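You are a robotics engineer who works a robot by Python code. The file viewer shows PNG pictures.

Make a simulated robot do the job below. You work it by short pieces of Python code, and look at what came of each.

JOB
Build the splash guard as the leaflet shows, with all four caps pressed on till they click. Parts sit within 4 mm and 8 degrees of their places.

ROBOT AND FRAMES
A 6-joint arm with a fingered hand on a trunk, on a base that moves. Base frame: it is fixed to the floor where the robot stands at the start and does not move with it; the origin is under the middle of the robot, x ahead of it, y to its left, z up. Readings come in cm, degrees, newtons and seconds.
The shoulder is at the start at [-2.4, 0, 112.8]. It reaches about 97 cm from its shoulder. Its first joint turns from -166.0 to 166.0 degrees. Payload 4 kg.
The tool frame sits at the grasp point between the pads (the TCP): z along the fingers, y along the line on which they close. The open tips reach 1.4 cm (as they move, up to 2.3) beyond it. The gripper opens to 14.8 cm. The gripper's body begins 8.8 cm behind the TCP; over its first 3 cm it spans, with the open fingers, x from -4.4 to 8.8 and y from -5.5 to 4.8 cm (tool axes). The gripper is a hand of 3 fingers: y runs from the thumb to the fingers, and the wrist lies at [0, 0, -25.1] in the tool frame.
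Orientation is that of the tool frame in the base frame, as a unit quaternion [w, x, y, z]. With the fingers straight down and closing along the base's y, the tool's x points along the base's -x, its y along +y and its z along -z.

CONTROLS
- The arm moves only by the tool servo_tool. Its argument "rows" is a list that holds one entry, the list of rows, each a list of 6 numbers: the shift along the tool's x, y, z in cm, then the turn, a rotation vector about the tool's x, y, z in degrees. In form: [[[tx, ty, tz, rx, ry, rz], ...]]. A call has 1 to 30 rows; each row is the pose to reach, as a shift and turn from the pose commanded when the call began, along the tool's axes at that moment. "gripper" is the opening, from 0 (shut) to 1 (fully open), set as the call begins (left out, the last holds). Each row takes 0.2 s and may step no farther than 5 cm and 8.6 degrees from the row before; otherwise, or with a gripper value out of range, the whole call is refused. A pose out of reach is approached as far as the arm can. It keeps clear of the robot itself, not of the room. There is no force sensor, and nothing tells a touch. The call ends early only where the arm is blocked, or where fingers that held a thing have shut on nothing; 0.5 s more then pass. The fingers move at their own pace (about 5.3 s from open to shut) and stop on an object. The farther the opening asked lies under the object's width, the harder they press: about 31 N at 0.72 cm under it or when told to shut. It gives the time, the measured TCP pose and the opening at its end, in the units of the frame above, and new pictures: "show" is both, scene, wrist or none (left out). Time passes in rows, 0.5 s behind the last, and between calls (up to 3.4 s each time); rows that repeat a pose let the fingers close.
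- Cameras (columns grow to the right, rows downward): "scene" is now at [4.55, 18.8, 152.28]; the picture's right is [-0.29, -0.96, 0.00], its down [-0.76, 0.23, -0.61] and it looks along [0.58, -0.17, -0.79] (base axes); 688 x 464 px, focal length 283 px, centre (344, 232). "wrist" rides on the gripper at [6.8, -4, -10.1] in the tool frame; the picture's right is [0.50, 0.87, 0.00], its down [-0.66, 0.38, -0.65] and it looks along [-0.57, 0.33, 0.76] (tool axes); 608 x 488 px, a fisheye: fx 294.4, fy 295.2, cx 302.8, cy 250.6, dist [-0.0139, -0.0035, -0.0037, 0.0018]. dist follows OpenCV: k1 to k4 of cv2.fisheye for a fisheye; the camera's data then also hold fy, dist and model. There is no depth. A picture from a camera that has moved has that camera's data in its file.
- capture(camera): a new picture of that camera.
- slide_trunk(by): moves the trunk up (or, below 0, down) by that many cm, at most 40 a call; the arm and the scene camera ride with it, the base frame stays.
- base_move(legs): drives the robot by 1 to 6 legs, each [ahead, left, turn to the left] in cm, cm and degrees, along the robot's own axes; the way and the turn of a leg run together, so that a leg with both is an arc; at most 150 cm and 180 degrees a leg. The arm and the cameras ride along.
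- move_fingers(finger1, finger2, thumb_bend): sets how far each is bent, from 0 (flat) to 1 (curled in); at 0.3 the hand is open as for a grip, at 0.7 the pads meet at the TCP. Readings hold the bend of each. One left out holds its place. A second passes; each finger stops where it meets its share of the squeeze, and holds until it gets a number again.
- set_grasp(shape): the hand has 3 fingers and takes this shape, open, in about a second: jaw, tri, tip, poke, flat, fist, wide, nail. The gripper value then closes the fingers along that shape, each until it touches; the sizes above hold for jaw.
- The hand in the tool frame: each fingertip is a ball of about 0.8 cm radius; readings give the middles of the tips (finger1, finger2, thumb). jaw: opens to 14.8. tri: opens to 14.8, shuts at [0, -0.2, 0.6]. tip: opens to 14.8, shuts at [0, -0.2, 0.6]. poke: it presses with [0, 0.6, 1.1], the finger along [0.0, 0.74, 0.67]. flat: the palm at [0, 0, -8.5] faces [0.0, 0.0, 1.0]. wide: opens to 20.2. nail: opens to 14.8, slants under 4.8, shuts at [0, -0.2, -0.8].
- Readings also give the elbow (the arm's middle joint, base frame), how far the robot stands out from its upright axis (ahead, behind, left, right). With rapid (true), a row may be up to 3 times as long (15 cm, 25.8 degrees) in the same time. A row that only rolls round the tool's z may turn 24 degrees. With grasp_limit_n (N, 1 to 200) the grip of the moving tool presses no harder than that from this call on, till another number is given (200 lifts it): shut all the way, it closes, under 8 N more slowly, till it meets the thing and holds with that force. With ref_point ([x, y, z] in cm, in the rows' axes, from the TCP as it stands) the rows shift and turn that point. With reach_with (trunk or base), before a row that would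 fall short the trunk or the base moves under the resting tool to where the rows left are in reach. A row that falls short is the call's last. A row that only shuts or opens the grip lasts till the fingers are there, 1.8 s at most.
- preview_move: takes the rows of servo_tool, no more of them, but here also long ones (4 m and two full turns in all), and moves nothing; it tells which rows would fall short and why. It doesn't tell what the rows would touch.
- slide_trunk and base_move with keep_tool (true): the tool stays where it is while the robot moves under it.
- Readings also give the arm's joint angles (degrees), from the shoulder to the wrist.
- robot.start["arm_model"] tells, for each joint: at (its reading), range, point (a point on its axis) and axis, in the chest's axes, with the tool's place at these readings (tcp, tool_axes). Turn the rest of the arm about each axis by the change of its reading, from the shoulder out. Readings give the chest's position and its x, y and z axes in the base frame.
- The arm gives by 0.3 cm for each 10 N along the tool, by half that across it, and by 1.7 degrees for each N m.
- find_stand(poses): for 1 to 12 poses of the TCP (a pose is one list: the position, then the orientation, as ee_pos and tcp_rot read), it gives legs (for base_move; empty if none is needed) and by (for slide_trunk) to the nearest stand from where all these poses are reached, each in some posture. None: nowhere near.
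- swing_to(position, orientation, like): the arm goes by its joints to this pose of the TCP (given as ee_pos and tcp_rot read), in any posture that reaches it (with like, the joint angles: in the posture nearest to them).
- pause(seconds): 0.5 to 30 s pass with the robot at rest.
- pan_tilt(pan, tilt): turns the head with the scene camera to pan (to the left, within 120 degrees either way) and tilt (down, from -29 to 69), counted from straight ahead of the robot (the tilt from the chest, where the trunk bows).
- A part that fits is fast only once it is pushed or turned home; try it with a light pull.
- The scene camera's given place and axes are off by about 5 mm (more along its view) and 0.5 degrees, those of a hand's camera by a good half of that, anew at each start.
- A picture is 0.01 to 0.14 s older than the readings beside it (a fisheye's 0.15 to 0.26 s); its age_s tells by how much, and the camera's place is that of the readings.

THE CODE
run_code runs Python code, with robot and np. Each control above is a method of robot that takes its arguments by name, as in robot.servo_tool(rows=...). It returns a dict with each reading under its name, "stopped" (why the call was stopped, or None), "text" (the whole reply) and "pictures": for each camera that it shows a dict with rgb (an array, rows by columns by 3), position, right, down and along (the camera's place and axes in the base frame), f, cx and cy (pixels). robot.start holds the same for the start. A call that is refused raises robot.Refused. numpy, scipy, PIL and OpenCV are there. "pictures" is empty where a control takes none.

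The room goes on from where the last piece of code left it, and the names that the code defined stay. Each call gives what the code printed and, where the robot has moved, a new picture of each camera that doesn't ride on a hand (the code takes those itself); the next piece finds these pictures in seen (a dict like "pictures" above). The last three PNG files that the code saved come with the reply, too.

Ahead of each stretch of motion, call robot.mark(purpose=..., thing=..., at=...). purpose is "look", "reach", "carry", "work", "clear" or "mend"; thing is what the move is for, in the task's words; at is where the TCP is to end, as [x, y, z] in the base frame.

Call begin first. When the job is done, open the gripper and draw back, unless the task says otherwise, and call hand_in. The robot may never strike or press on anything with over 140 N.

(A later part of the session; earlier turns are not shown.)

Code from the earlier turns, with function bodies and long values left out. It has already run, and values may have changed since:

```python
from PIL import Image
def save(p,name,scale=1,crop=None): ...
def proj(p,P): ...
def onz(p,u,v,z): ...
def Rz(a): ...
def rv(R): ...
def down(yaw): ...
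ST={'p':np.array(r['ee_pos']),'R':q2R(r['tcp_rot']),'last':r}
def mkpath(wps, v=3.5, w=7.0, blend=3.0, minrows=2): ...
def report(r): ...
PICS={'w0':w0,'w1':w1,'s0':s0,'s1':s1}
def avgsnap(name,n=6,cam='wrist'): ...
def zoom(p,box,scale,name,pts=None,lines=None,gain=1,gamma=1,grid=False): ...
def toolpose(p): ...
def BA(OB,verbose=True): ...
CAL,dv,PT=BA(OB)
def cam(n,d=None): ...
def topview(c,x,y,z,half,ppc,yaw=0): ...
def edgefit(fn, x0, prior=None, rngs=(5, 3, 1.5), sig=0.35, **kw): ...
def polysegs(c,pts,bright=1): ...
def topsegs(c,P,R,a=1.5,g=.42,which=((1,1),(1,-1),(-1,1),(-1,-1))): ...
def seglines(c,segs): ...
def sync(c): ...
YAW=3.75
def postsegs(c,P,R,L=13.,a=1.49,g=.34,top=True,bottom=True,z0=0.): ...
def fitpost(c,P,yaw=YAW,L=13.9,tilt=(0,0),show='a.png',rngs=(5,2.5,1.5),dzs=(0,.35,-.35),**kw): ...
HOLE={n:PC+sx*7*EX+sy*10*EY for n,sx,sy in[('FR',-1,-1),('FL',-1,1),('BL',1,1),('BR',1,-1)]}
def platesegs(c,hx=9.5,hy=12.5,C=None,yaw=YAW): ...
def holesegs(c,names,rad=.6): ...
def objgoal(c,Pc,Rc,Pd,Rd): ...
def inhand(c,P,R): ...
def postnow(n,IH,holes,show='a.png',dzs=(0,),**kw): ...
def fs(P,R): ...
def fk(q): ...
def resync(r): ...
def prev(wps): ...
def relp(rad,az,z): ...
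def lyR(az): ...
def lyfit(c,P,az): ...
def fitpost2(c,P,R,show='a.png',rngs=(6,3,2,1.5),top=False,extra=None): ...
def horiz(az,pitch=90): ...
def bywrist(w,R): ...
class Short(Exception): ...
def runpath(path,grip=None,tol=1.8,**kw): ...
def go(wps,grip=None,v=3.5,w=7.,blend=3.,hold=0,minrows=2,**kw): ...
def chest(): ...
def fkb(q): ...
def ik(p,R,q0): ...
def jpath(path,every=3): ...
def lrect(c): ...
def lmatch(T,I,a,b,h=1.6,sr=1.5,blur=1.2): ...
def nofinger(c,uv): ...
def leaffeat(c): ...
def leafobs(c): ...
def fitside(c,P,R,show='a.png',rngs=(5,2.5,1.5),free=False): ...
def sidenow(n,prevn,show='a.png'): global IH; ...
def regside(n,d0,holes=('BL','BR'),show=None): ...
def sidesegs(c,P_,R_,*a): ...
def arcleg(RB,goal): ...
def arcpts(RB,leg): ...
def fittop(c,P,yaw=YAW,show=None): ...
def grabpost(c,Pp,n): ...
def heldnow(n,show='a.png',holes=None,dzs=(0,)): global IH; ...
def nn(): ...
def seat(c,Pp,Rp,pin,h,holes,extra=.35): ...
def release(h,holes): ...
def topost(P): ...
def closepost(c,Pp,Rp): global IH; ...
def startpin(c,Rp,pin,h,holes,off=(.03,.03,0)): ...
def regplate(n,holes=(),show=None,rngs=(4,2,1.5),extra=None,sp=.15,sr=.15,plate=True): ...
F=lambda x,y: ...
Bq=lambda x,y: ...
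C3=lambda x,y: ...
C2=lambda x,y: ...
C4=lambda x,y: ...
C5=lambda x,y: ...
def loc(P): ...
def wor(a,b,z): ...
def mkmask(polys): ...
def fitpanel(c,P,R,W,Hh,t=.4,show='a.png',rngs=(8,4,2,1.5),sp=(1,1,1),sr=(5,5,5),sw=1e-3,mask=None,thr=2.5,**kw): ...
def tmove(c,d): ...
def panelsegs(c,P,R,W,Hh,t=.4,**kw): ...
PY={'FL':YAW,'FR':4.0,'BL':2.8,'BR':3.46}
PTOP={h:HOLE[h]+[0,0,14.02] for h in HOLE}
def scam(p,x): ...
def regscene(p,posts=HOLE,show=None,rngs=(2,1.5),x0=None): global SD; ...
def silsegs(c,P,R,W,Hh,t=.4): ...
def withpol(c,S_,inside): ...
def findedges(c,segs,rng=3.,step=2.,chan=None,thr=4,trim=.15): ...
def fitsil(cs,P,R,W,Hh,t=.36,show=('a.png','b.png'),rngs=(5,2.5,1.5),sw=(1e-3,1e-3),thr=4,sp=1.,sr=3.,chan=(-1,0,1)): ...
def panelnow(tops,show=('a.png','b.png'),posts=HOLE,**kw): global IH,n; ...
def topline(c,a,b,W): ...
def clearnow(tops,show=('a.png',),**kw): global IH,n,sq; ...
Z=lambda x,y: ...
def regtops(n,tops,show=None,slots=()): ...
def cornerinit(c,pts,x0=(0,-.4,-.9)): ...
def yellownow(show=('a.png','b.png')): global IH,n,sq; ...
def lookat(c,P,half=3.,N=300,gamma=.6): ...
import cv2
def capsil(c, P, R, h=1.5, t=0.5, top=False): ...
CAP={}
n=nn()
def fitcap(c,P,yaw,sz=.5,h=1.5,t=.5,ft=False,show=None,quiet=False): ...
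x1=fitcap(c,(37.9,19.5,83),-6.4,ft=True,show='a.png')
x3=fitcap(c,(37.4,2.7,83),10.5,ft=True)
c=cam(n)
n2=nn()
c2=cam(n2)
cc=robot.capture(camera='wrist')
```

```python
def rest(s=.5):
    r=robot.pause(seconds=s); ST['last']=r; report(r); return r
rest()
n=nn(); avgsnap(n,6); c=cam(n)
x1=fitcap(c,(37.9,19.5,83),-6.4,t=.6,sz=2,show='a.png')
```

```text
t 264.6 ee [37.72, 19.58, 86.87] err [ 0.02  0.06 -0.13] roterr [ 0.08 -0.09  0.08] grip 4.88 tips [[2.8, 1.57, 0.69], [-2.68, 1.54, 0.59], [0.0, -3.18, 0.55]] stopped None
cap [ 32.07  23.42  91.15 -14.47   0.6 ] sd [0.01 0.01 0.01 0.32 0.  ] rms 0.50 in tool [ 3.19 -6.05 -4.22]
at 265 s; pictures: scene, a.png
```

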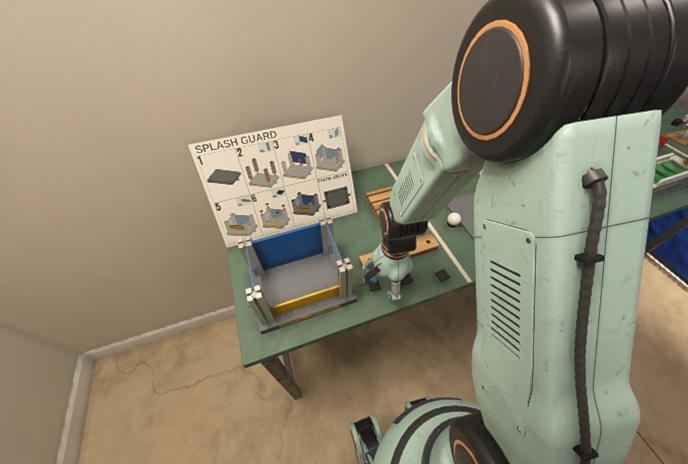

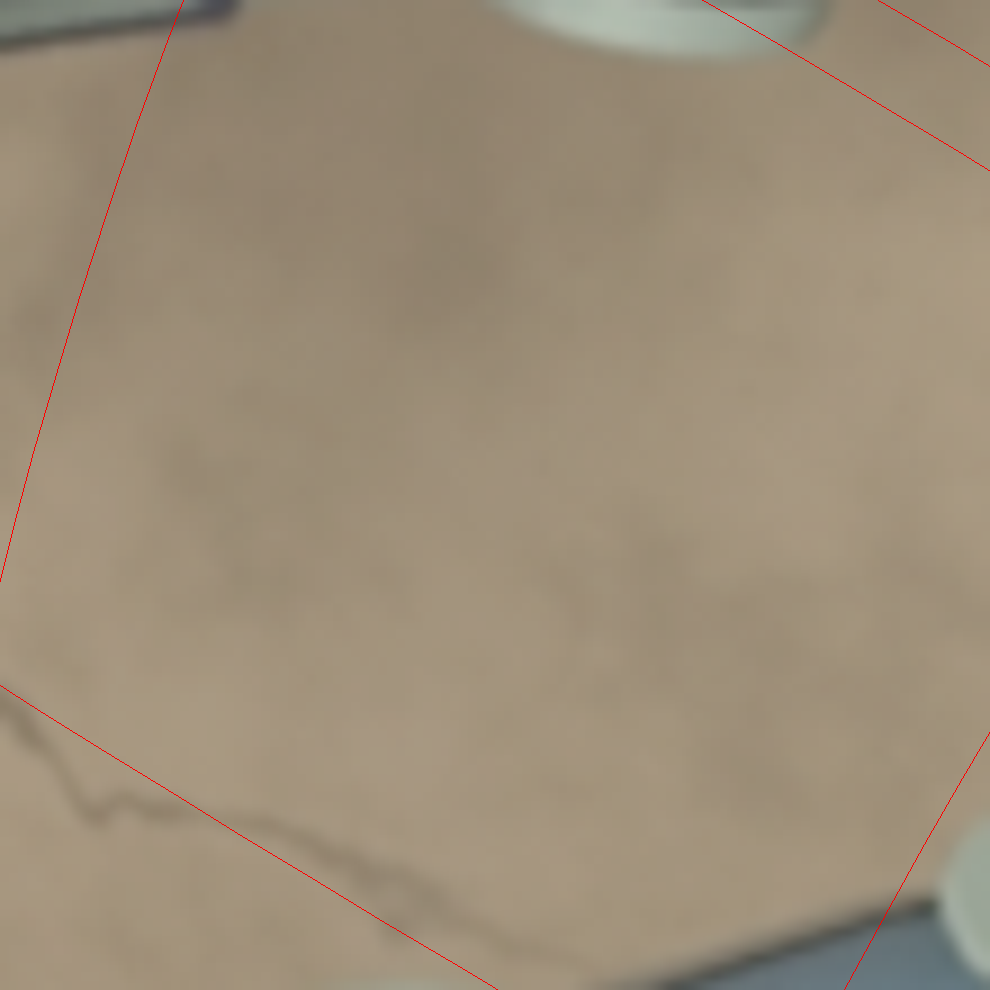

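```python
def fitcap(c,P,yaw,sz=.5,h=1.5,t=.6,ft=False,show=None,quiet=False,span=.4):
    def fn(x): return [(c,capsil(c,x[:3],Rz(x[3]),h,x[4]),[0,1,0]),(c,capsil(c,x[:3],Rz(x[3]),h,x[4],True))]
    best=None
    for dx in(-span,0,span):
      for dy in(-span,0,span):
        try:
            x,sd,rms,E=edgefit(lambda x:fn(x)[:1],[P[0]+dx,P[1]+dy,P[2],yaw,t],prior=lambda x:np.array([(x[2]-P[2])/.02,(x[4]-t)/.005]),rngs=(6,4),thr=2)
            x,sd,rms,E=edgefit(fn,x,prior=lambda x:np.array([(x[2]-P[2])/sz,(x[4]-t)/(.2 if ft else .005)]),rngs=(2.5,1.5),thr=2)
        except Exception as e: continue
        if np.linalg.norm(x[:3]-P)>2+span: continue
        sc=sum(min(e[4],12) for e in findedges(c,fn(x)[0][1],.75,chan=[0,1,0]))
        if best is None or sc>best[0]: best=(sc,x,rms,sd)
    x=best[1]
    if not quiet: print('cap',x,'rms %.2f'%best[2],'in tool',c['tR'].T@(x[:3]-c['tp']))
    if show:
        u=np.ravel(proj(c,x[:3])).astype(int); zoom(c,(u[0]-65,u[1]-65,u[0]+65,u[1]+65),7,show,lines=sum([seglines(c,m[1]) for m in fn(x)],[]),gamma=.6)
    return x
x1=fitcap(c,(37.9,19.5,83),-6.4,t=.6,sz=2,show='a.png')
print(np.abs(PICS[n]['rgb'].astype(float)-PICS['w157']['rgb']).mean())
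```

```text
cap [39.05 19.23 82.1  16.36  0.6 ] rms 0.26 in tool [-0.23  1.34  4.83]
5.657009454989934
at 265 s; pictures: a.png
```

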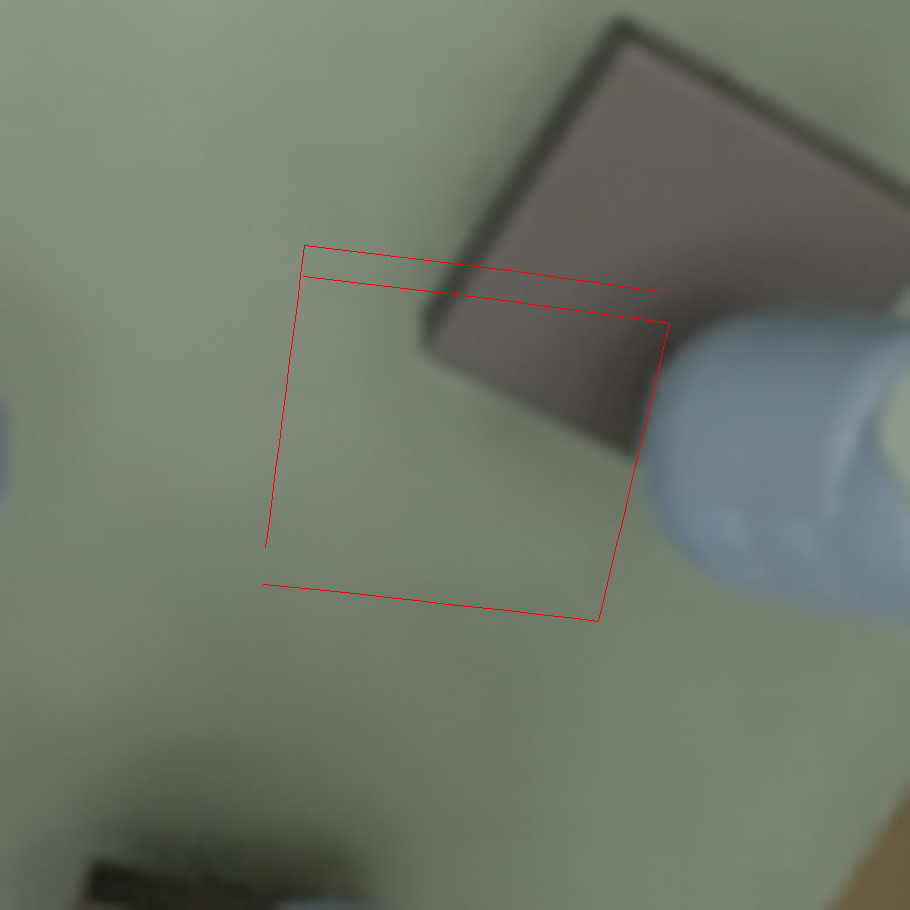

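```python
save(PICS[n],'a.png',2)
d=np.abs(PICS[n]['rgb'].astype(float)-PICS['w157']['rgb']); Image.fromarray(np.clip(d*4,0,255).astype('u1')).resize((1216,976)).save('b.png')
avgsnap('s'+n,8,'scene'); Image.fromarray(np.hstack([np.array(zoom(PICS[m],(330,220,480,330),5,None)) for m in ['sw157','s'+n]])).save('c.png')
```

```text
at 265 s; pictures: a.png, b.png, c.png
```

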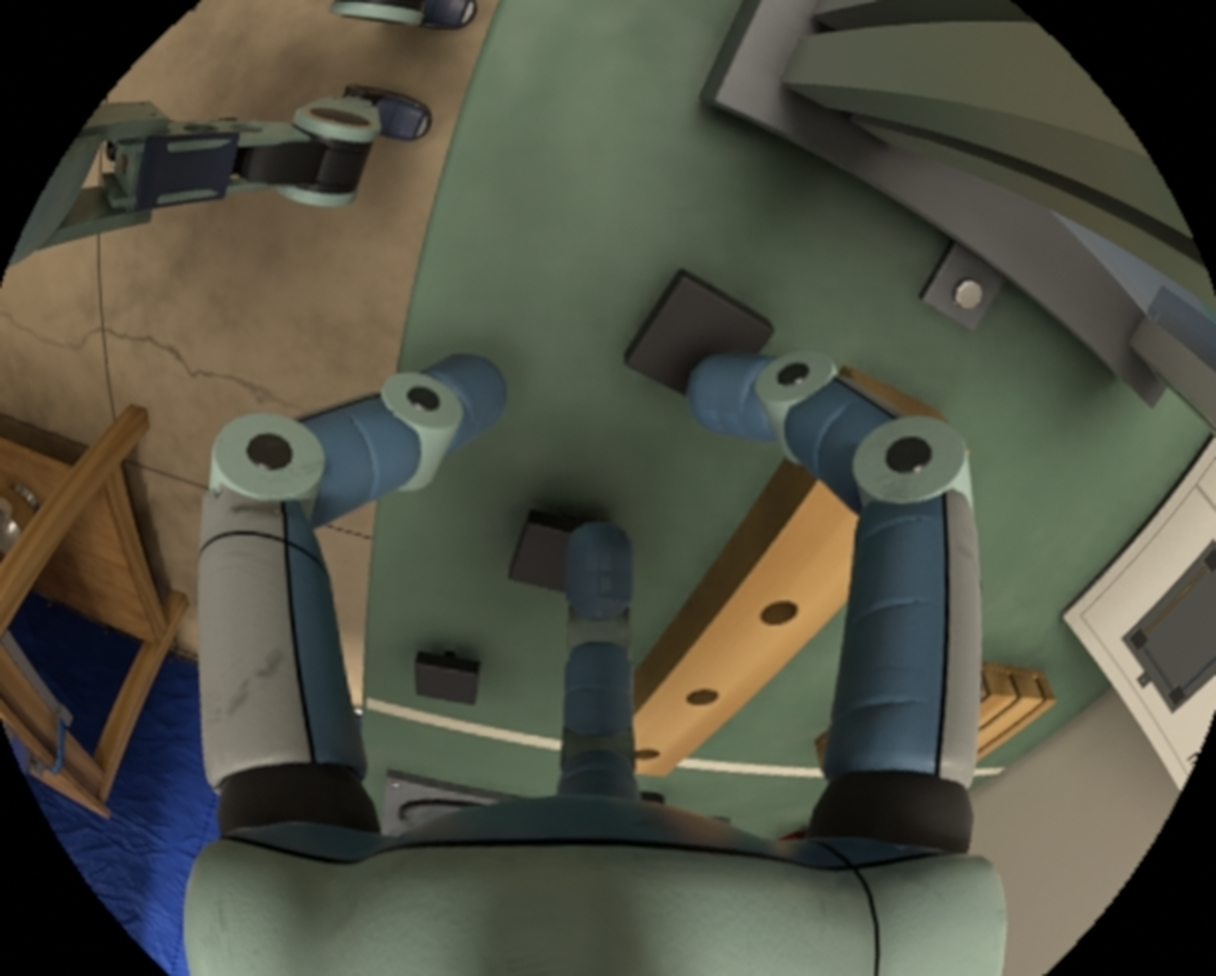

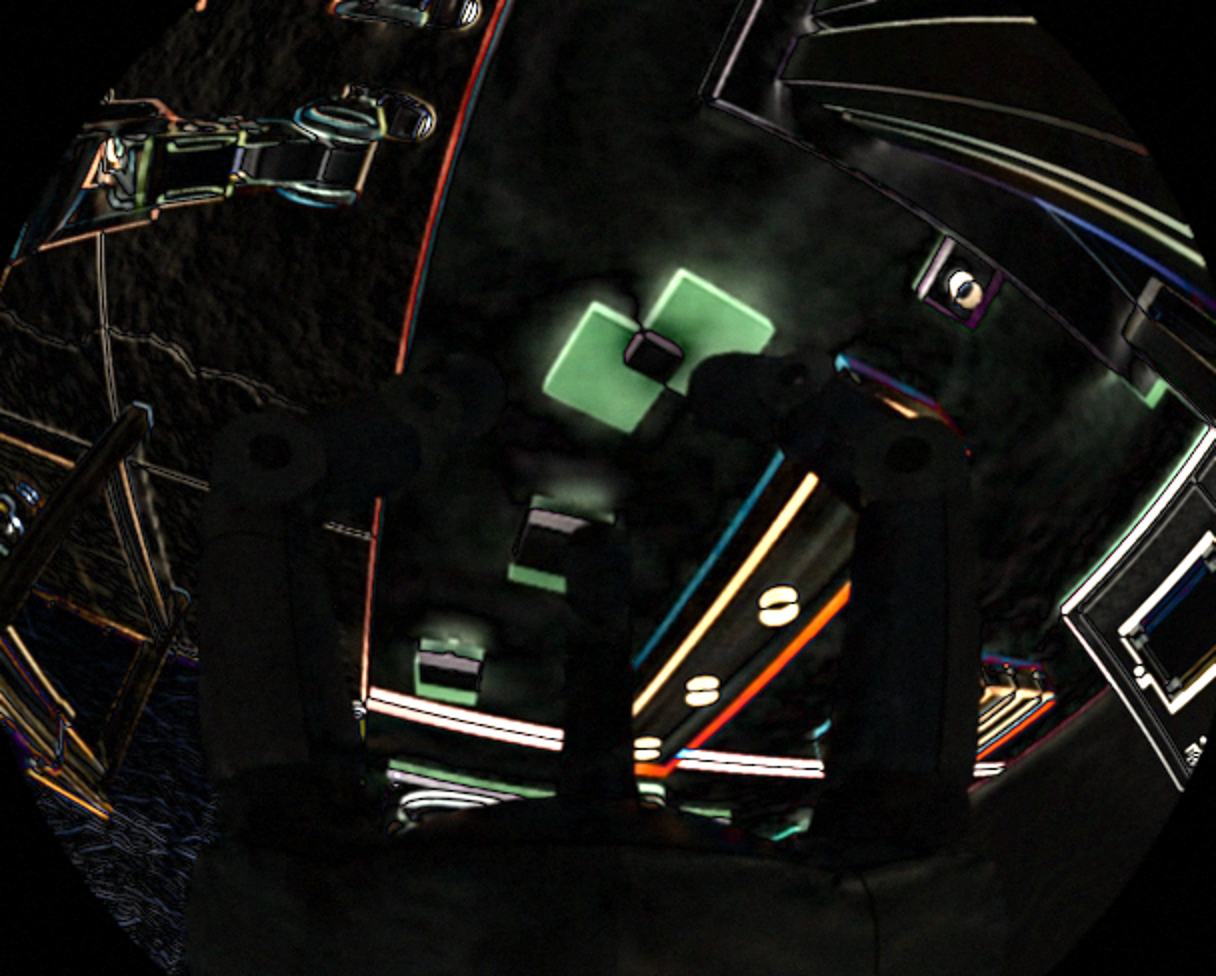

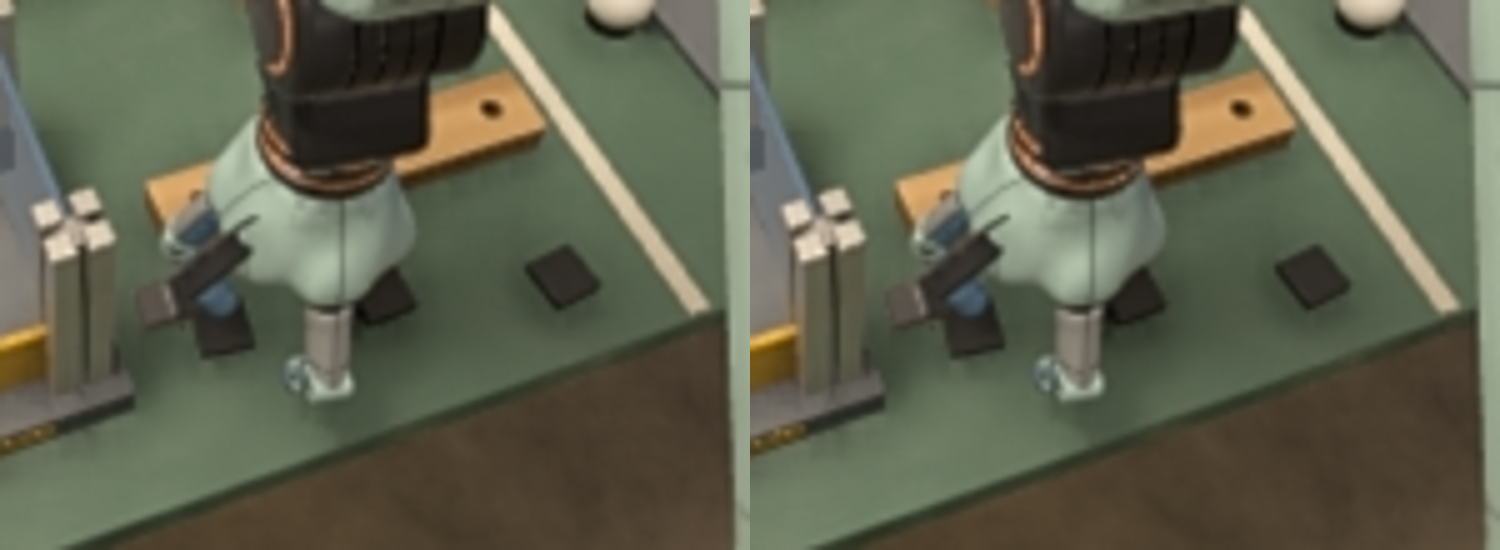

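```python
def handmask(c,grow=2):
    # blue-grey pads and pale links: paint capsules along each finger
    m=np.zeros(c['rgb'].shape[:2],'u1'); a=c['rgb'].astype(float)
    bl=(a[...,2]-a[...,0]>12)&(a[...,2]>a[...,1]+3)
    reg=np.zeros_like(m)
    for tp in c['rd']['fingertips']:
        tp=np.array(tp); d=np.r_[tp[:2]/np.linalg.norm(tp[:2]),0]
        for s in np.linspace(0,1,8):
            P=c['tp']+c['tR']@(tp+s*(2.0*d+[0,0,-2.2])); u=np.ravel(proj(c,P)); rad=295*1.05/np.linalg.norm(P-c['position'])
            cv2.circle(reg,(int(u[0]),int(u[1])),int(rad+3),1,-1)
            if s>.4: cv2.circle(m,(int(u[0]),int(u[1])),int(rad),1,-1)
    m|=(bl&(reg>0)).astype('u1')
    return cv2.dilate(m,np.ones((2*grow+1,2*grow+1),'u1'))>0
c=cam(n); c['mask']=handmask(c)
P=onz(c,349,172,83.1); print(P)
x1=fitcap(c,P,-6.4,t=.6,sz=1,show='a.png')
x2=fitcap(c,(39.3,12.9,83.1),4.4,sz=.05); x3=fitcap(c,(37.4,2.7,83.1),10.5,sz=.05)
```

```text
[39.6  21.83 83.1 ]
cap [39.73 21.75 83.01 -5.06  0.6 ] rms 0.06 in tool [2.36 1.74 3.93]
cap [39.19 12.69 83.1   4.12  0.6 ] rms 0.19 in tool [-6.71  2.21  3.82]
cap [37.29  2.63 83.1  10.71  0.6 ] rms 0.23 in tool [-16.91   1.42   3.79]
at 265 s; pictures: a.png
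```

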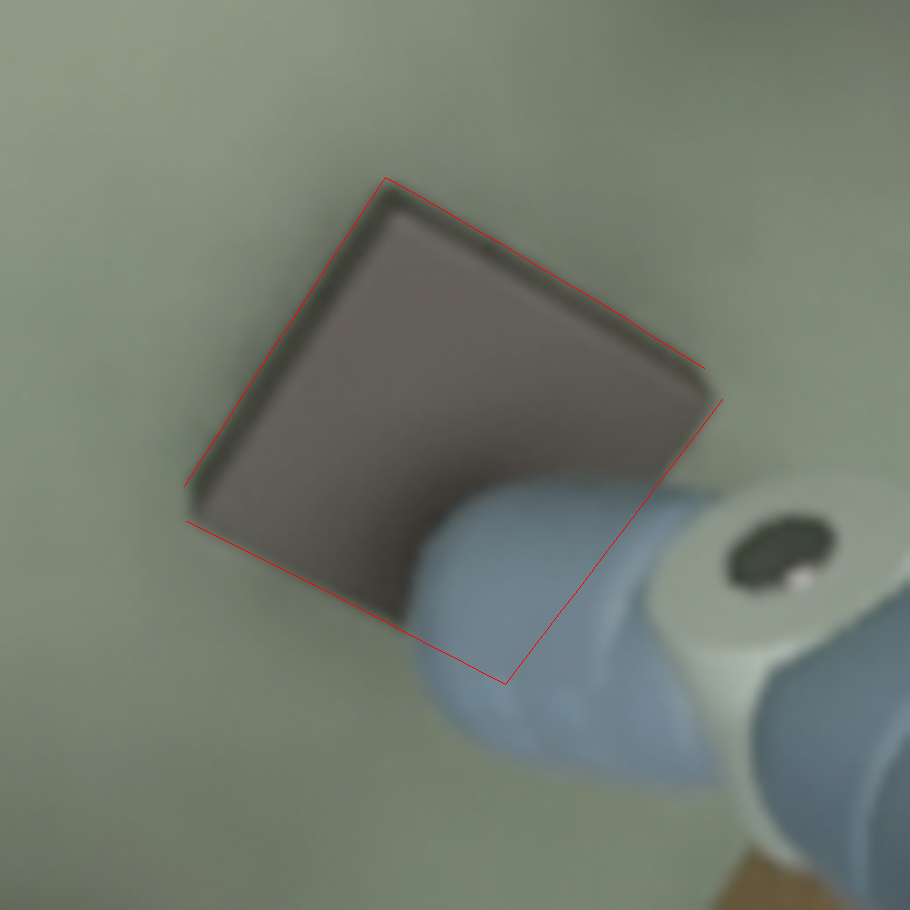

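```python
def toolray(c,u,v):
    o=c['tR'].T@(np.array(c['position'])-c['tp']); d=c['tR'].T@(onz(c,u,v,0)-c['position']); return o,d/np.linalg.norm(d)
# thumb: its side face lies at tool x=+0.9
for nm,(u,v) in {'knuckle':(269/2,451/2),'outer':(211/2,455/2),'link outer':(199/2,560/2),'dip':(423/2,398/2)}.items():
    o,d=toolray(c,u,v); print(nm,[ (o+d*(x0-o[0])/d[0]).round(2) for x0 in (0,.9)])
```

```text
knuckle [array([-0.  , -6.09, -3.35]), array([ 0.9 , -5.8 , -4.24])]
outer [array([ 0.  , -6.9 , -3.96]), array([ 0.9 , -6.5 , -4.78])]
link outer [array([ 0.  , -6.11, -5.81]), array([ 0.9 , -5.81, -6.39])]
dip [array([ 0.  , -4.09, -0.2 ]), array([ 0.9 , -4.05, -1.51])]
at 265 s; pictures: none, as the robot has not moved
```

```python
R1=down(x1[3]); T1=np.r_[x1[:2],85.5]-R1@[0,.2,0]
wps=[((38.6,19.7,86.5),down(x1[3]-40)),(T1,R1)]
path=mkpath(wps,w=7.5)
def clearance(path):
    pts=[(np.array([6.0*np.cos(a),6.0*np.sin(a),-4.2]),1.1) for a in np.radians([30,150,270])]+[(np.array([7.2,-4.1,-10.5]),1.9),(np.array([0,0,-14.]),5.6)]
    out=[]
    for p,R in path:
        m=9
        for q,rad in pts:
            W=p+R@q
            for h in HOLE:
                d=Rz(-YAW)@(W-PTOP[h]); e=np.r_[np.maximum(np.abs(d[:2])-1.5,0),max(d[2],0)]; m=min(m,np.linalg.norm(e)-rad)
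        out.append(round(m,1))
    return np.array(out)
cl=clearance(path); print(cl)
assert cl.min()>1.2
robot.mark(purpose="reach",thing="first cap",at=[float(T1[0]),float(T1[1]),83.4])
r=runpath(path,tol=1.8); rest()
n=nn(); avgsnap(n,6); c=cam(n); c['mask']=handmask(c); save(c,'b.png',2)
x1=fitcap(c,x1[:3],x1[3],t=.6,sz=1,show='a.png')
```

```text
[2.4 3.  2.6 2.4 2.2 2.1 2.2 2.3 2.5 2.7 2.8 2.4 2.1 2. ]
t 267.6 ee [39.77, 21.6, 85.4] err [ 0.06  0.04 -0.1 ] roterr [-0.1   0.23 -0.21] grip 4.88 tips [[2.8, 1.57, 0.69], [-2.68, 1.54, 0.59], [0.0, -3.18, 0.55]] stopped None
t 268.1 ee [39.77, 21.59, 85.4] err [ 0.06  0.03 -0.1 ] roterr [-0.1   0.23 -0.32] grip 4.88 tips [[2.8, 1.57, 0.69], [-2.68, 1.54, 0.59], [0.0, -3.18, 0.55]] stopped None
cap [39.79 22.02 83.03 -5.14  0.6 ] rms 0.29 in tool [0.01 0.36 2.42]
at 268 s; pictures: scene, b.png, a.png
```

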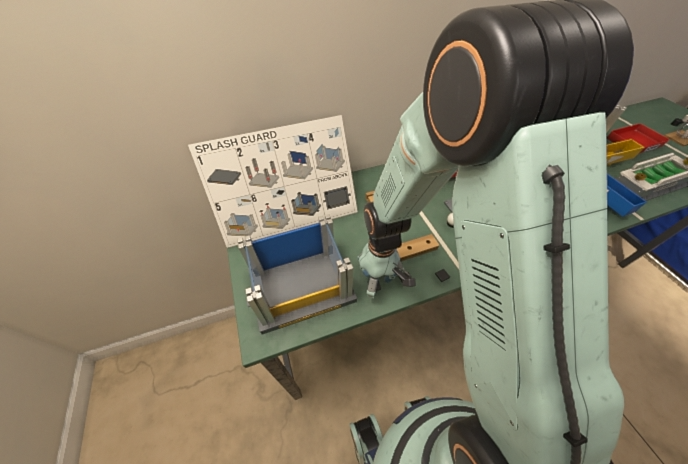

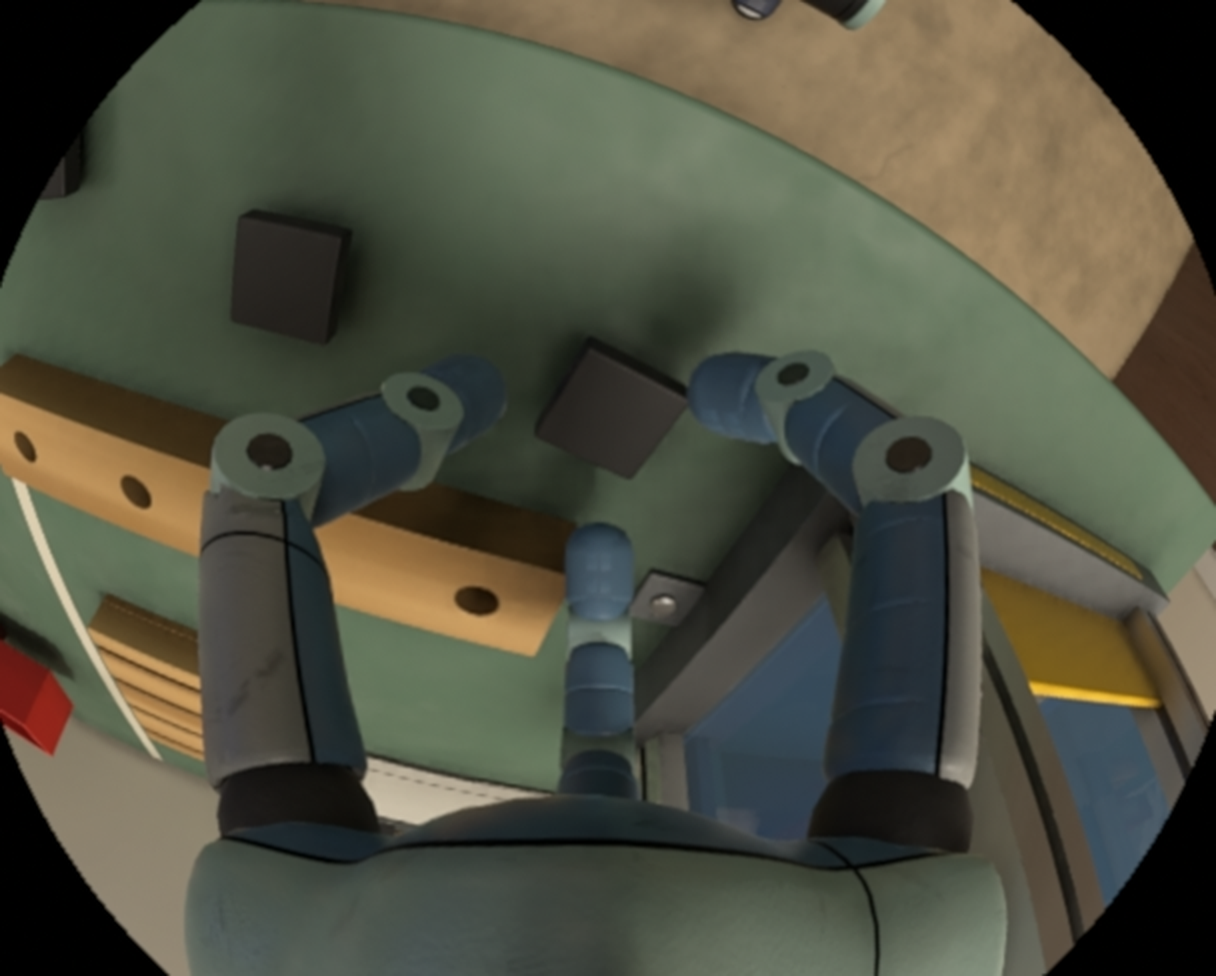

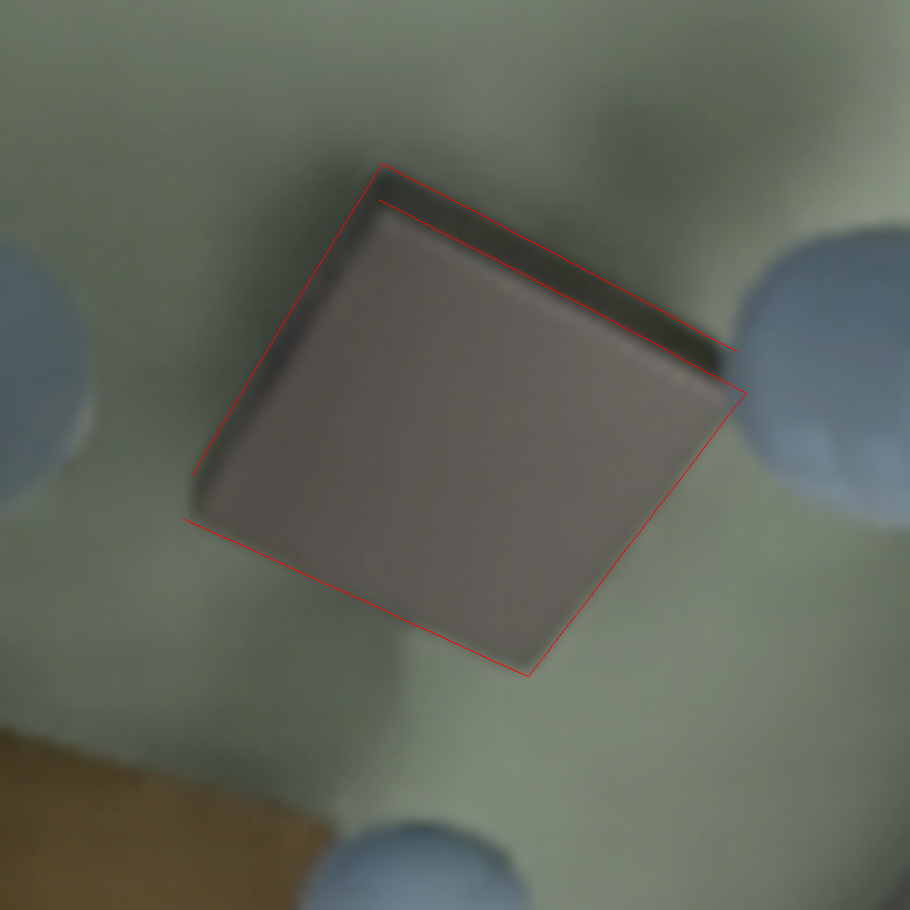

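```python
r=go([(tmove(c,[0,.1,2.0]),None)],v=.8)
r=go([(ST['p'],None)],grip=0,minrows=1,grasp_limit_n=8); rest()
n=nn(); avgsnap(n,6); c=cam(n); c['mask']=handmask(c)
x1=fitcap(c,x1[:3],x1[3],t=.6,sz=1,show='a.png')
```

```text
t 269.2 ee [39.77, 21.75, 83.53] err [0.06 0.1  0.03] roterr [-0.1   0.23 -0.32] grip 4.88 tips [[2.8, 1.57, 0.69], [-2.68, 1.54, 0.59], [0.0, -3.18, 0.55]] stopped None
t 271.0 ee [39.75, 21.81, 83.41] err [ 0.04  0.16 -0.09] roterr [-0.1   0.23 -0.32] grip 3.14 tips [[2.07, 1.09, 0.56], [-2.16, 1.21, 0.53], [-0.06, -1.86, 0.47]] stopped None
t 271.5 ee [39.75, 21.81, 83.41] err [ 0.04  0.16 -0.09] roterr [-0.1   0.23 -0.32] grip 3.13 tips [[2.07, 1.09, 0.56], [-2.16, 1.21, 0.53], [-0.06, -1.86, 0.47]] stopped None
cap [40.06 22.02 83.11 -6.49  0.6 ] rms 0.30 in tool [-0.24  0.26  0.35]
at 272 s; pictures: scene, a.png
```

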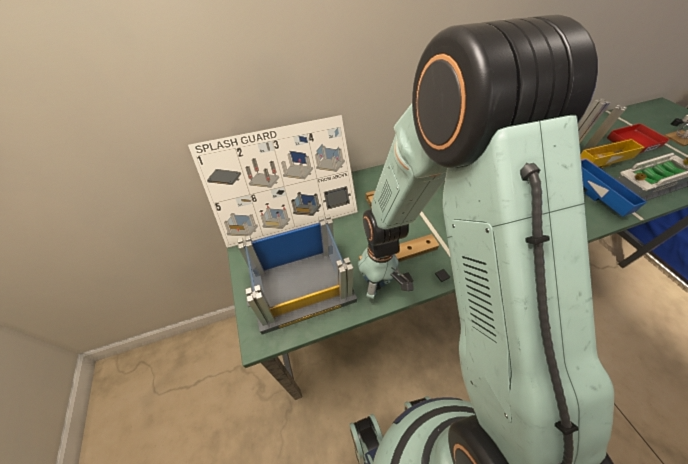

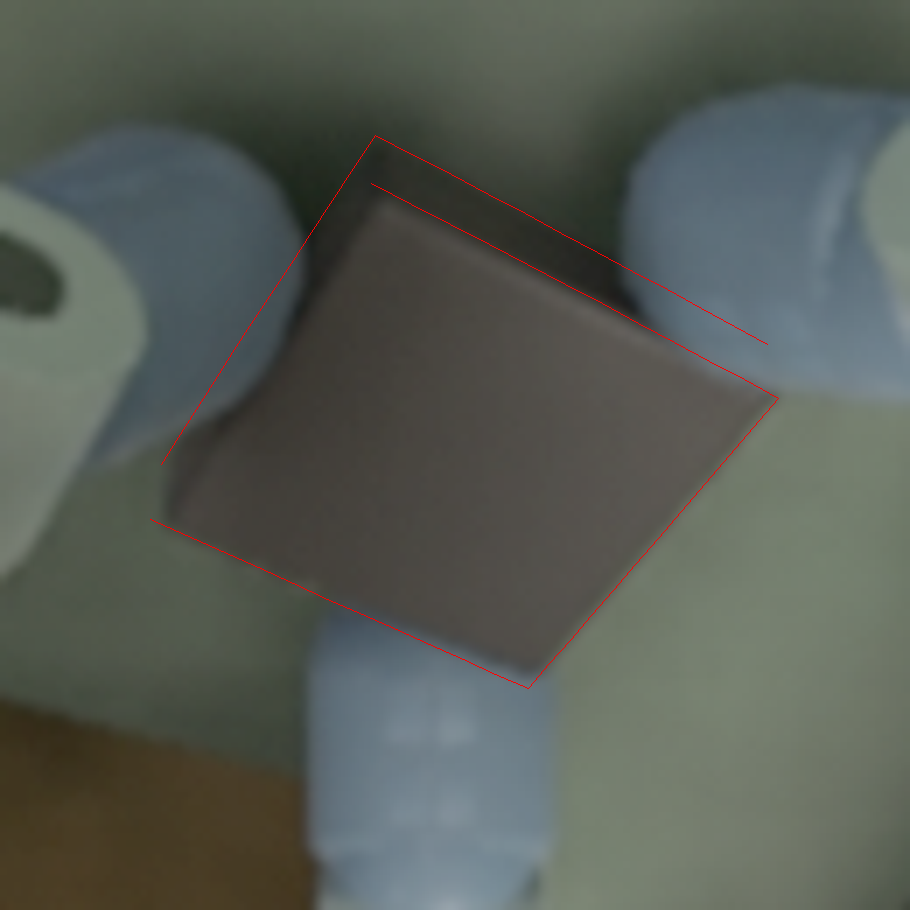

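```python
def carrygoal(c,x,h,z):
    R=Rz(((PY[h]-x[3]+45)%90)-45)@ST['R']; off=c['tR'].T@(x[:3]-c['tp']); T=PTOP[h]-R@off; T[2]=z
    return T,R
T,R=carrygoal(c,x1,'BL',102.8); p=ST['p']
robot.mark(purpose="carry",thing="first cap",at=[float(T[0]),float(T[1]),99.2])
r=go([(p+[0,0,2],None)],v=.8); 
assert r['grip_width']>2.7
r=go([((p[0],p[1]-.3,104.5),None),((T[0]-1.5,T[1]-3,104.5),R),(T,R)],blend=3.5); rest()
n=nn(); avgsnap(n,8); c=cam(n); c['mask']=handmask(c); save(c,'b.png',2)
xc=fitcap(c,c['tp']+c['tR']@[-.24,.26,.35],PY['BL'],t=.6,sz=1,show='a.png',span=.15)
```

```text
t 272.6 ee [39.77, 21.86, 85.41] err [ 0.06  0.21 -0.09] roterr [-0.1   0.23 -0.32] grip 3.13 tips [[2.07, 1.09, 0.56], [-2.16, 1.21, 0.53], [-0.06, -1.86, 0.47]] stopped None
t 276.8 ee [51.66, 51.05, 102.75] err [-0.06 -0.01 -0.05] roterr [ 0.22  0.24 -0.32] grip 3.08 tips [[1.99, 0.99, 0.48], [-2.24, 1.09, 0.47], [-0.05, -2.03, 0.53]] stopped None
t 277.3 ee [51.66, 51.05, 102.74] err [-0.06 -0.01 -0.06] roterr [ 0.22  0.24 -0.32] grip 3.08 tips [[1.99, 0.99, 0.48], [-2.24, 1.09, 0.47], [-0.05, -2.03, 0.53]] stopped None
cap [ 52.04  51.33 102.25   3.73   0.6 ] rms 0.27 in tool [-0.34  0.29  0.53]
at 277 s; pictures: scene, b.png, a.png
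```

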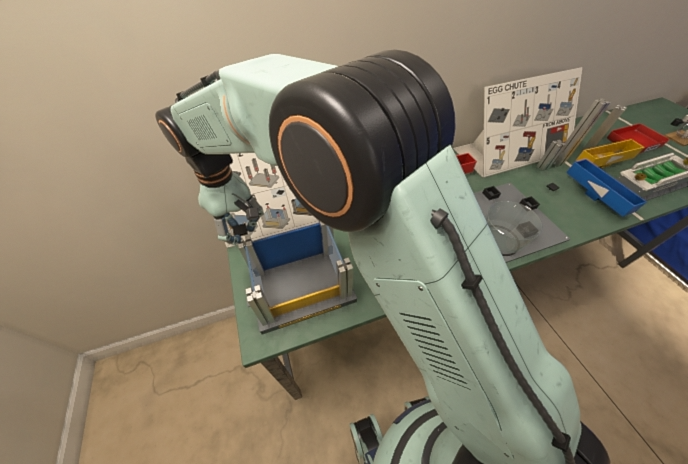

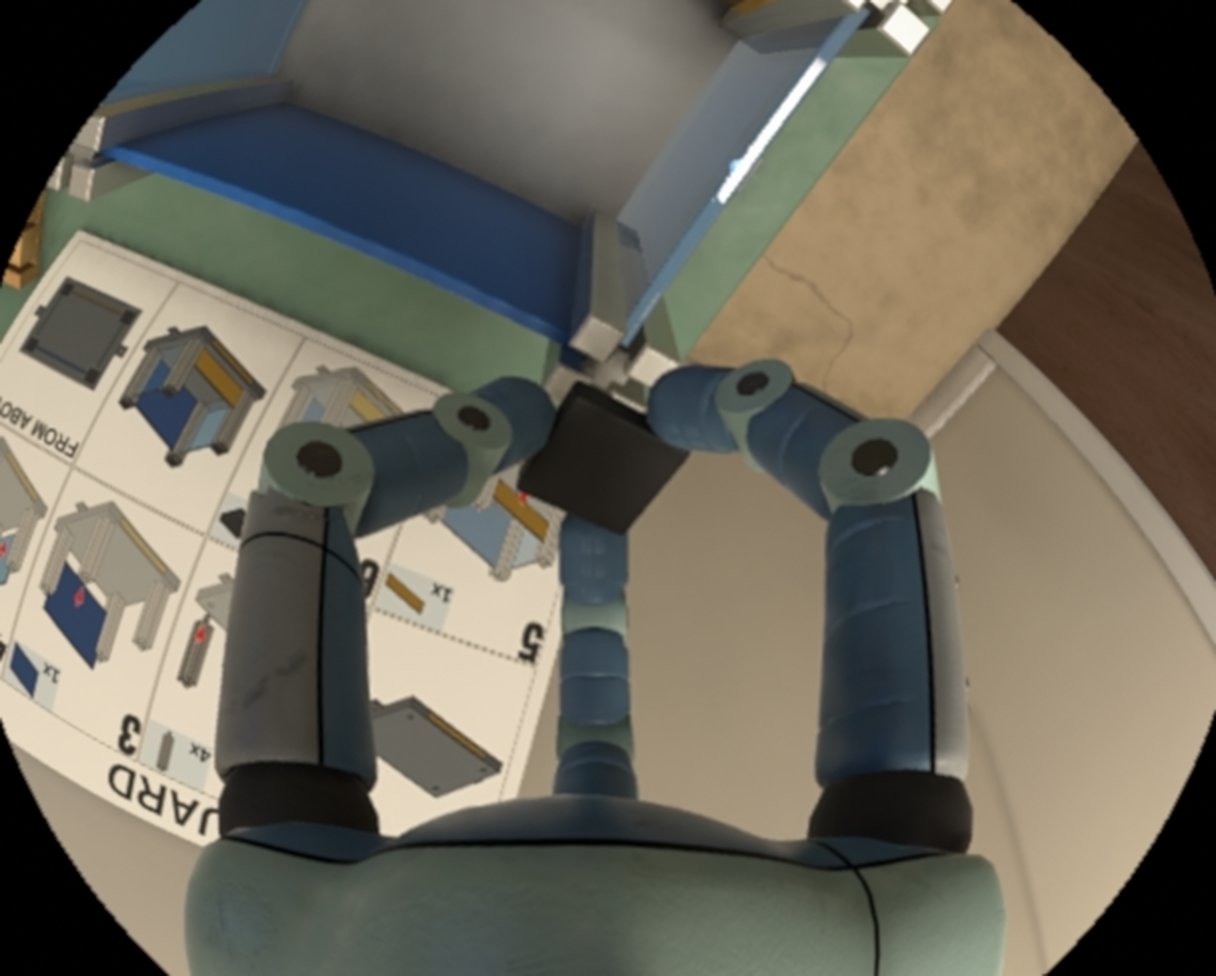

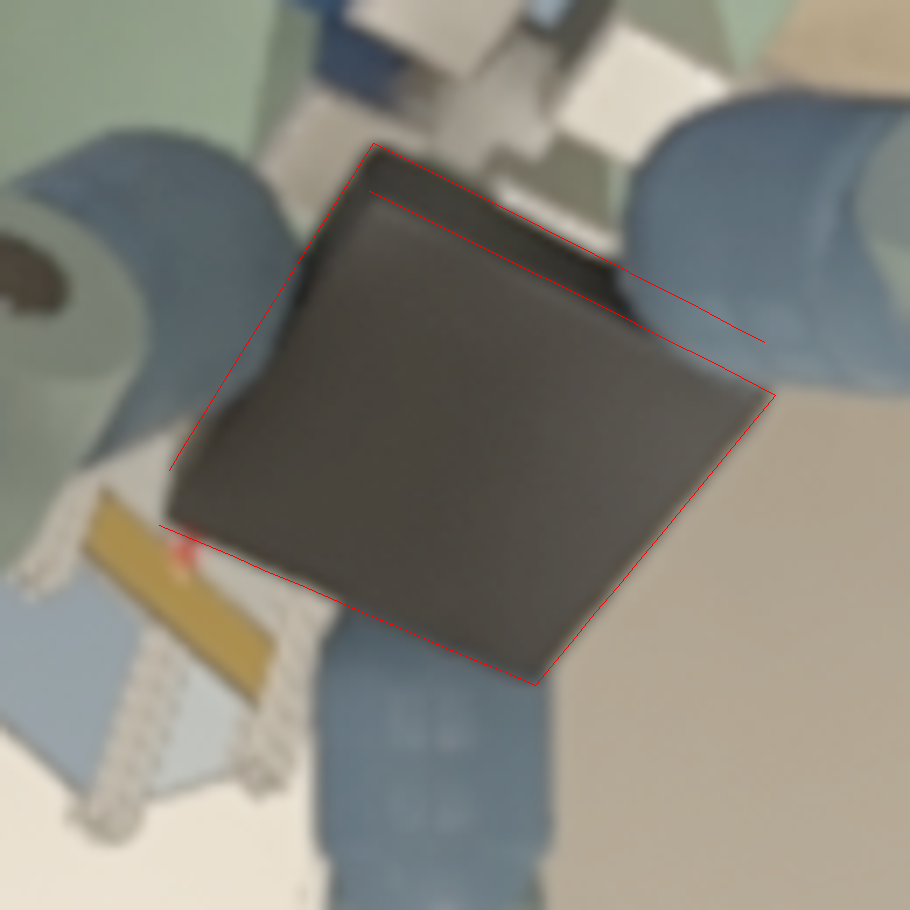

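```python
avgsnap('s'+n,10,'scene'); nBLhover=n
zoom(PICS['s'+n],(470,60,688,260),5,'c.png')
def capmask(c,x,grow=2):
    m=handmask(c).astype('u1')
    pts=np.array([x[:3]+Rz(x[3])@[1.5*a,1.5*b,z] for a in(-1,1) for b in(-1,1) for z in(0,-.6)]+[x[:3]+Rz(x[3])@[a,b,-1.1] for a,b in[(1.3,0),(0,1.3),(-1.3,0),(0,-1.3)]])
    hull=cv2.convexHull((proj(c,pts)-.5).round().astype('i4')); k=np.zeros_like(m); cv2.fillConvexPoly(k,hull,1)
    return (m|cv2.dilate(k,np.ones((2*grow+1,)*2,'u1')))>0
def fitpost(c,h,sz=.03,show=None,P=None):
    P=PTOP[h] if P is None else P; best=None
    fn=lambda x:[(c,[(A,B,0) for A,B,_ in topsegs(c,x[:3],Rz(x[3]),1.48,.34)])]
    for dx in(-.3,0,.3):
      for dy in(-.3,0,.3):
        try: x,sd,rms,E=edgefit(fn,[P[0]+dx,P[1]+dy,P[2],PY[h]],prior=lambda x:np.array([(x[2]-P[2])/sz,(x[3]-PY[h])/1.]),rngs=(4,2,1.5),thr=2,chan='rgb')
        except Exception as e: continue
        sc=sum(min(e[4],12) for e in findedges(c,fn(x)[0][1],.75,chan='rgb'))
        if best is None or sc>best[0]: best=(sc,x,rms,sd)
    x=best[1]; print('post',x,'rms %.2f'%best[2],'vs map',x[:3]-PTOP[h])
    if show:
        u=np.ravel(proj(c,x[:3])).astype(int); zoom(c,(u[0]-55,u[1]-55,u[0]+55,u[1]+55),8,show,lines=seglines(c,fn(x)[0][1]),gamma=.7)
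    return x
c['mask']=capmask(c,xc)
xp=fitpost(c,'BL',show='a.png'); fitpost(c,'BL',sz=2)
for z in (.3,.42,.55): fitcap(c|{'mask':handmask(c)},c['tp']+c['tR']@[-.24,.26,z],PY['BL'],sz=.001,span=.1)
cr=regplate(n,plate=False); cr['mask']=c['mask']; fitpost(cr,'BL'); dv.pop(n)
```

```text
post [51.85 51.43 97.99  3.26] rms 0.37 vs map [-0.1   0.09 -0.01]
post [52.08 51.58 97.33  3.27] rms 0.28 vs map [ 0.14  0.24 -0.67]
cap [ 51.92  51.2  102.48   3.34   0.6 ] rms 0.34 in tool [-0.21  0.17  0.3 ]
cap [ 51.97  51.27 102.36   3.43   0.6 ] rms 0.29 in tool [-0.26  0.23  0.42]
cap [ 52.05  51.34 102.23   3.71   0.6 ] rms 0.27 in tool [-0.35  0.29  0.55]
reg [ 0.15 -0.04 -0.03 -0.   -0.09  0.04] leaf 19 rms 0.00 tcp [ 51.88  50.98 102.75]
post [51.99 51.38 97.99  3.31] rms 0.38 vs map [ 0.05  0.05 -0.01]
at 277 s; pictures: c.png, a.png
```

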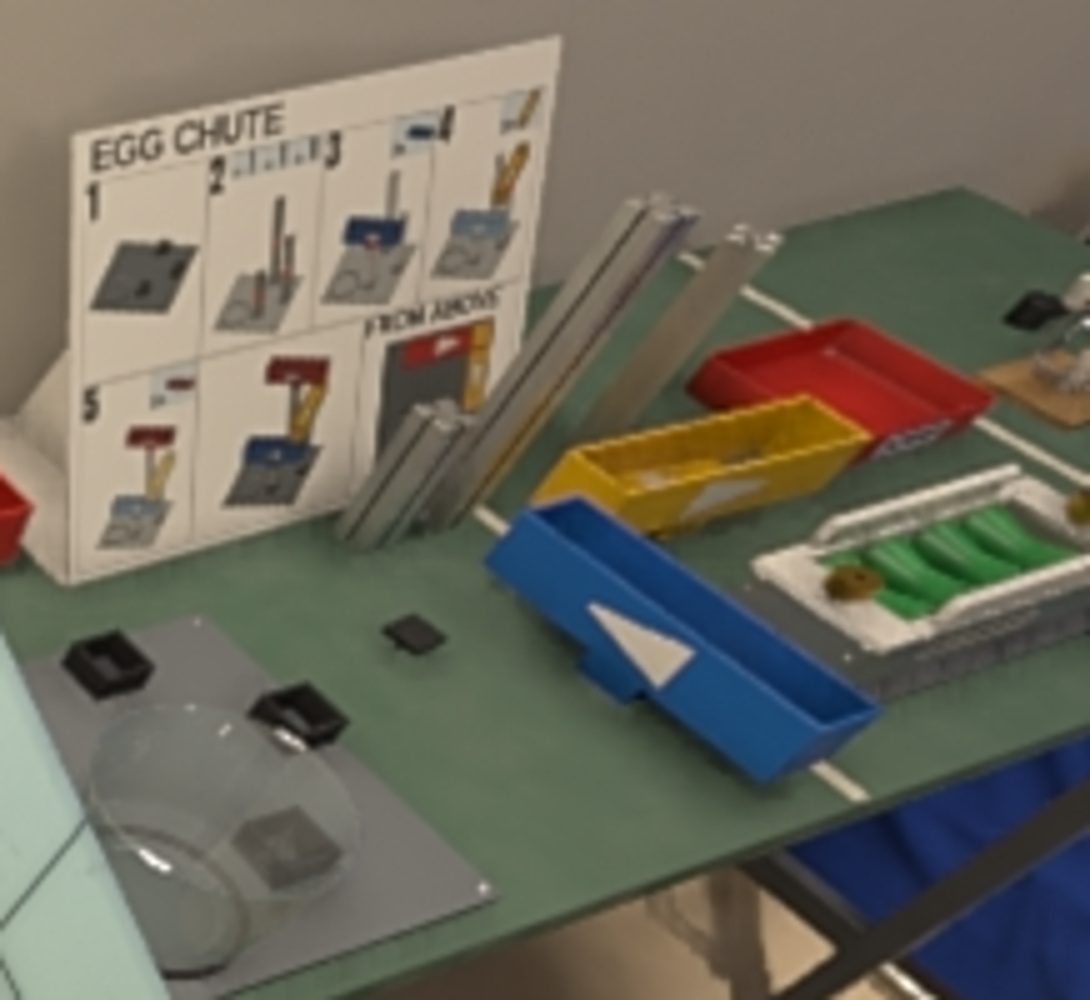

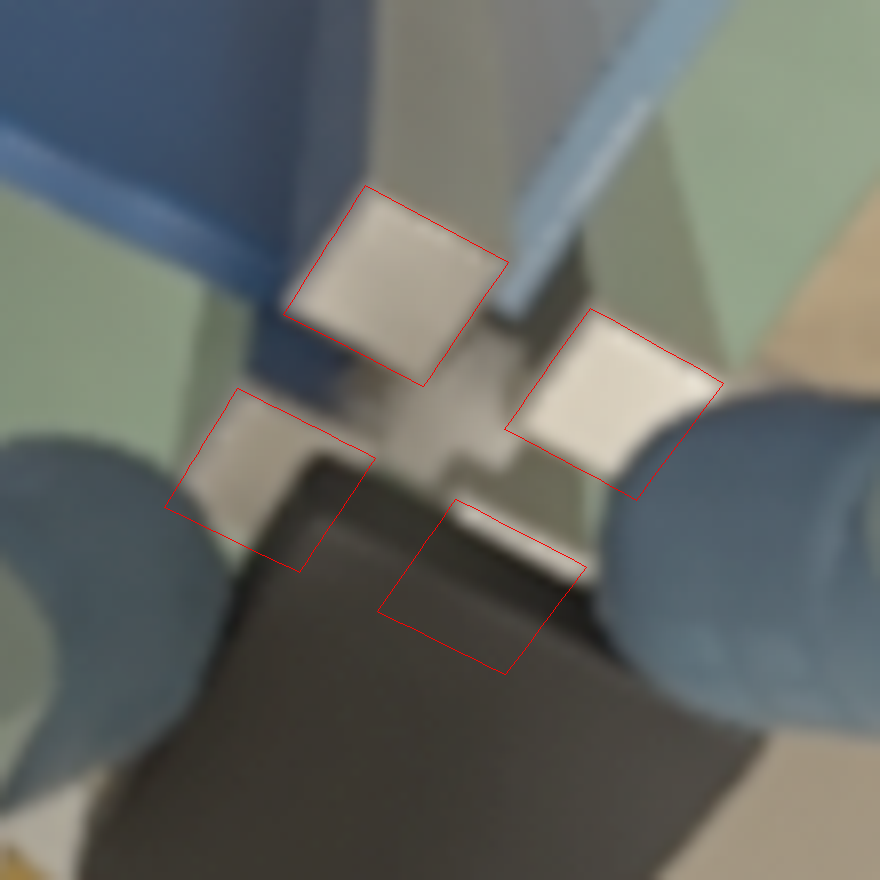

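```python
r=go([(ST['p']+[-.12,.16,-2.85],None)],v=1.0); rest()
def measure(h,zt=.42,show='a.png',off=(-.26,.23)):
    global n,c,xc,xp
    n=nn(); avgsnap(n,8); c=cam(n); c['mask']=handmask(c)
    xf=fitcap(c,c['tp']+c['tR']@[*off,zt],PY[h],sz=1,span=.15)
    xc=fitcap(c,c['tp']+c['tR']@[*off,zt],PY[h],sz=.001,span=.15)
    c['mask']=capmask(c,xc,1); xp=fitpost(c,h); print('post-cap',xp[:4]-xc[:4])
    u=np.ravel(proj(c,xp[:3])).astype(int); box=(u[0]-55,u[1]-55,u[0]+55,u[1]+65)
    A=zoom(c,box,7,None,gamma=.6); B=zoom(c,box,7,None,gamma=.6,lines=seglines(c,topsegs(c,xp[:3],Rz(xp[3]),1.48,.34)+capsil(c,xc[:3],Rz(xc[3]),1.5,.6)))
    Image.fromarray(np.hstack([np.array(A),np.array(B)])).save(show)
measure('BL')
avgsnap('s'+n,10,'scene'); zoom(PICS['s'+n],(210,210,275,275),12,'b.png',gamma=.7)
```

```text
t 278.8 ee [51.66, 51.14, 100.06] err [ 0.06 -0.08  0.11] roterr [ 0.22  0.24 -0.32] grip 3.08 tips [[1.99, 0.99, 0.48], [-2.24, 1.09, 0.47], [-0.05, -2.03, 0.53]] stopped None
t 279.3 ee [51.65, 51.14, 100.03] err [ 0.05 -0.08  0.08] roterr [ 0.22  0.24 -0.32] grip 3.1 tips [[1.99, 0.99, 0.48], [-2.24, 1.09, 0.47], [-0.05, -2.03, 0.53]] stopped None
cap [51.97 51.46 99.4   3.53  0.6 ] rms 0.31 in tool [-0.37  0.31  0.58]
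cap [51.84 51.37 99.56  3.64  0.6 ] rms 0.31 in tool [-0.24  0.23  0.42]
post [51.89 51.41 98.    3.15] rms 0.18 vs map [-0.05  0.07  0.  ]
post-cap [ 0.05  0.04 -1.56 -0.49]
at 279 s; pictures: scene, a.png, b.png
```

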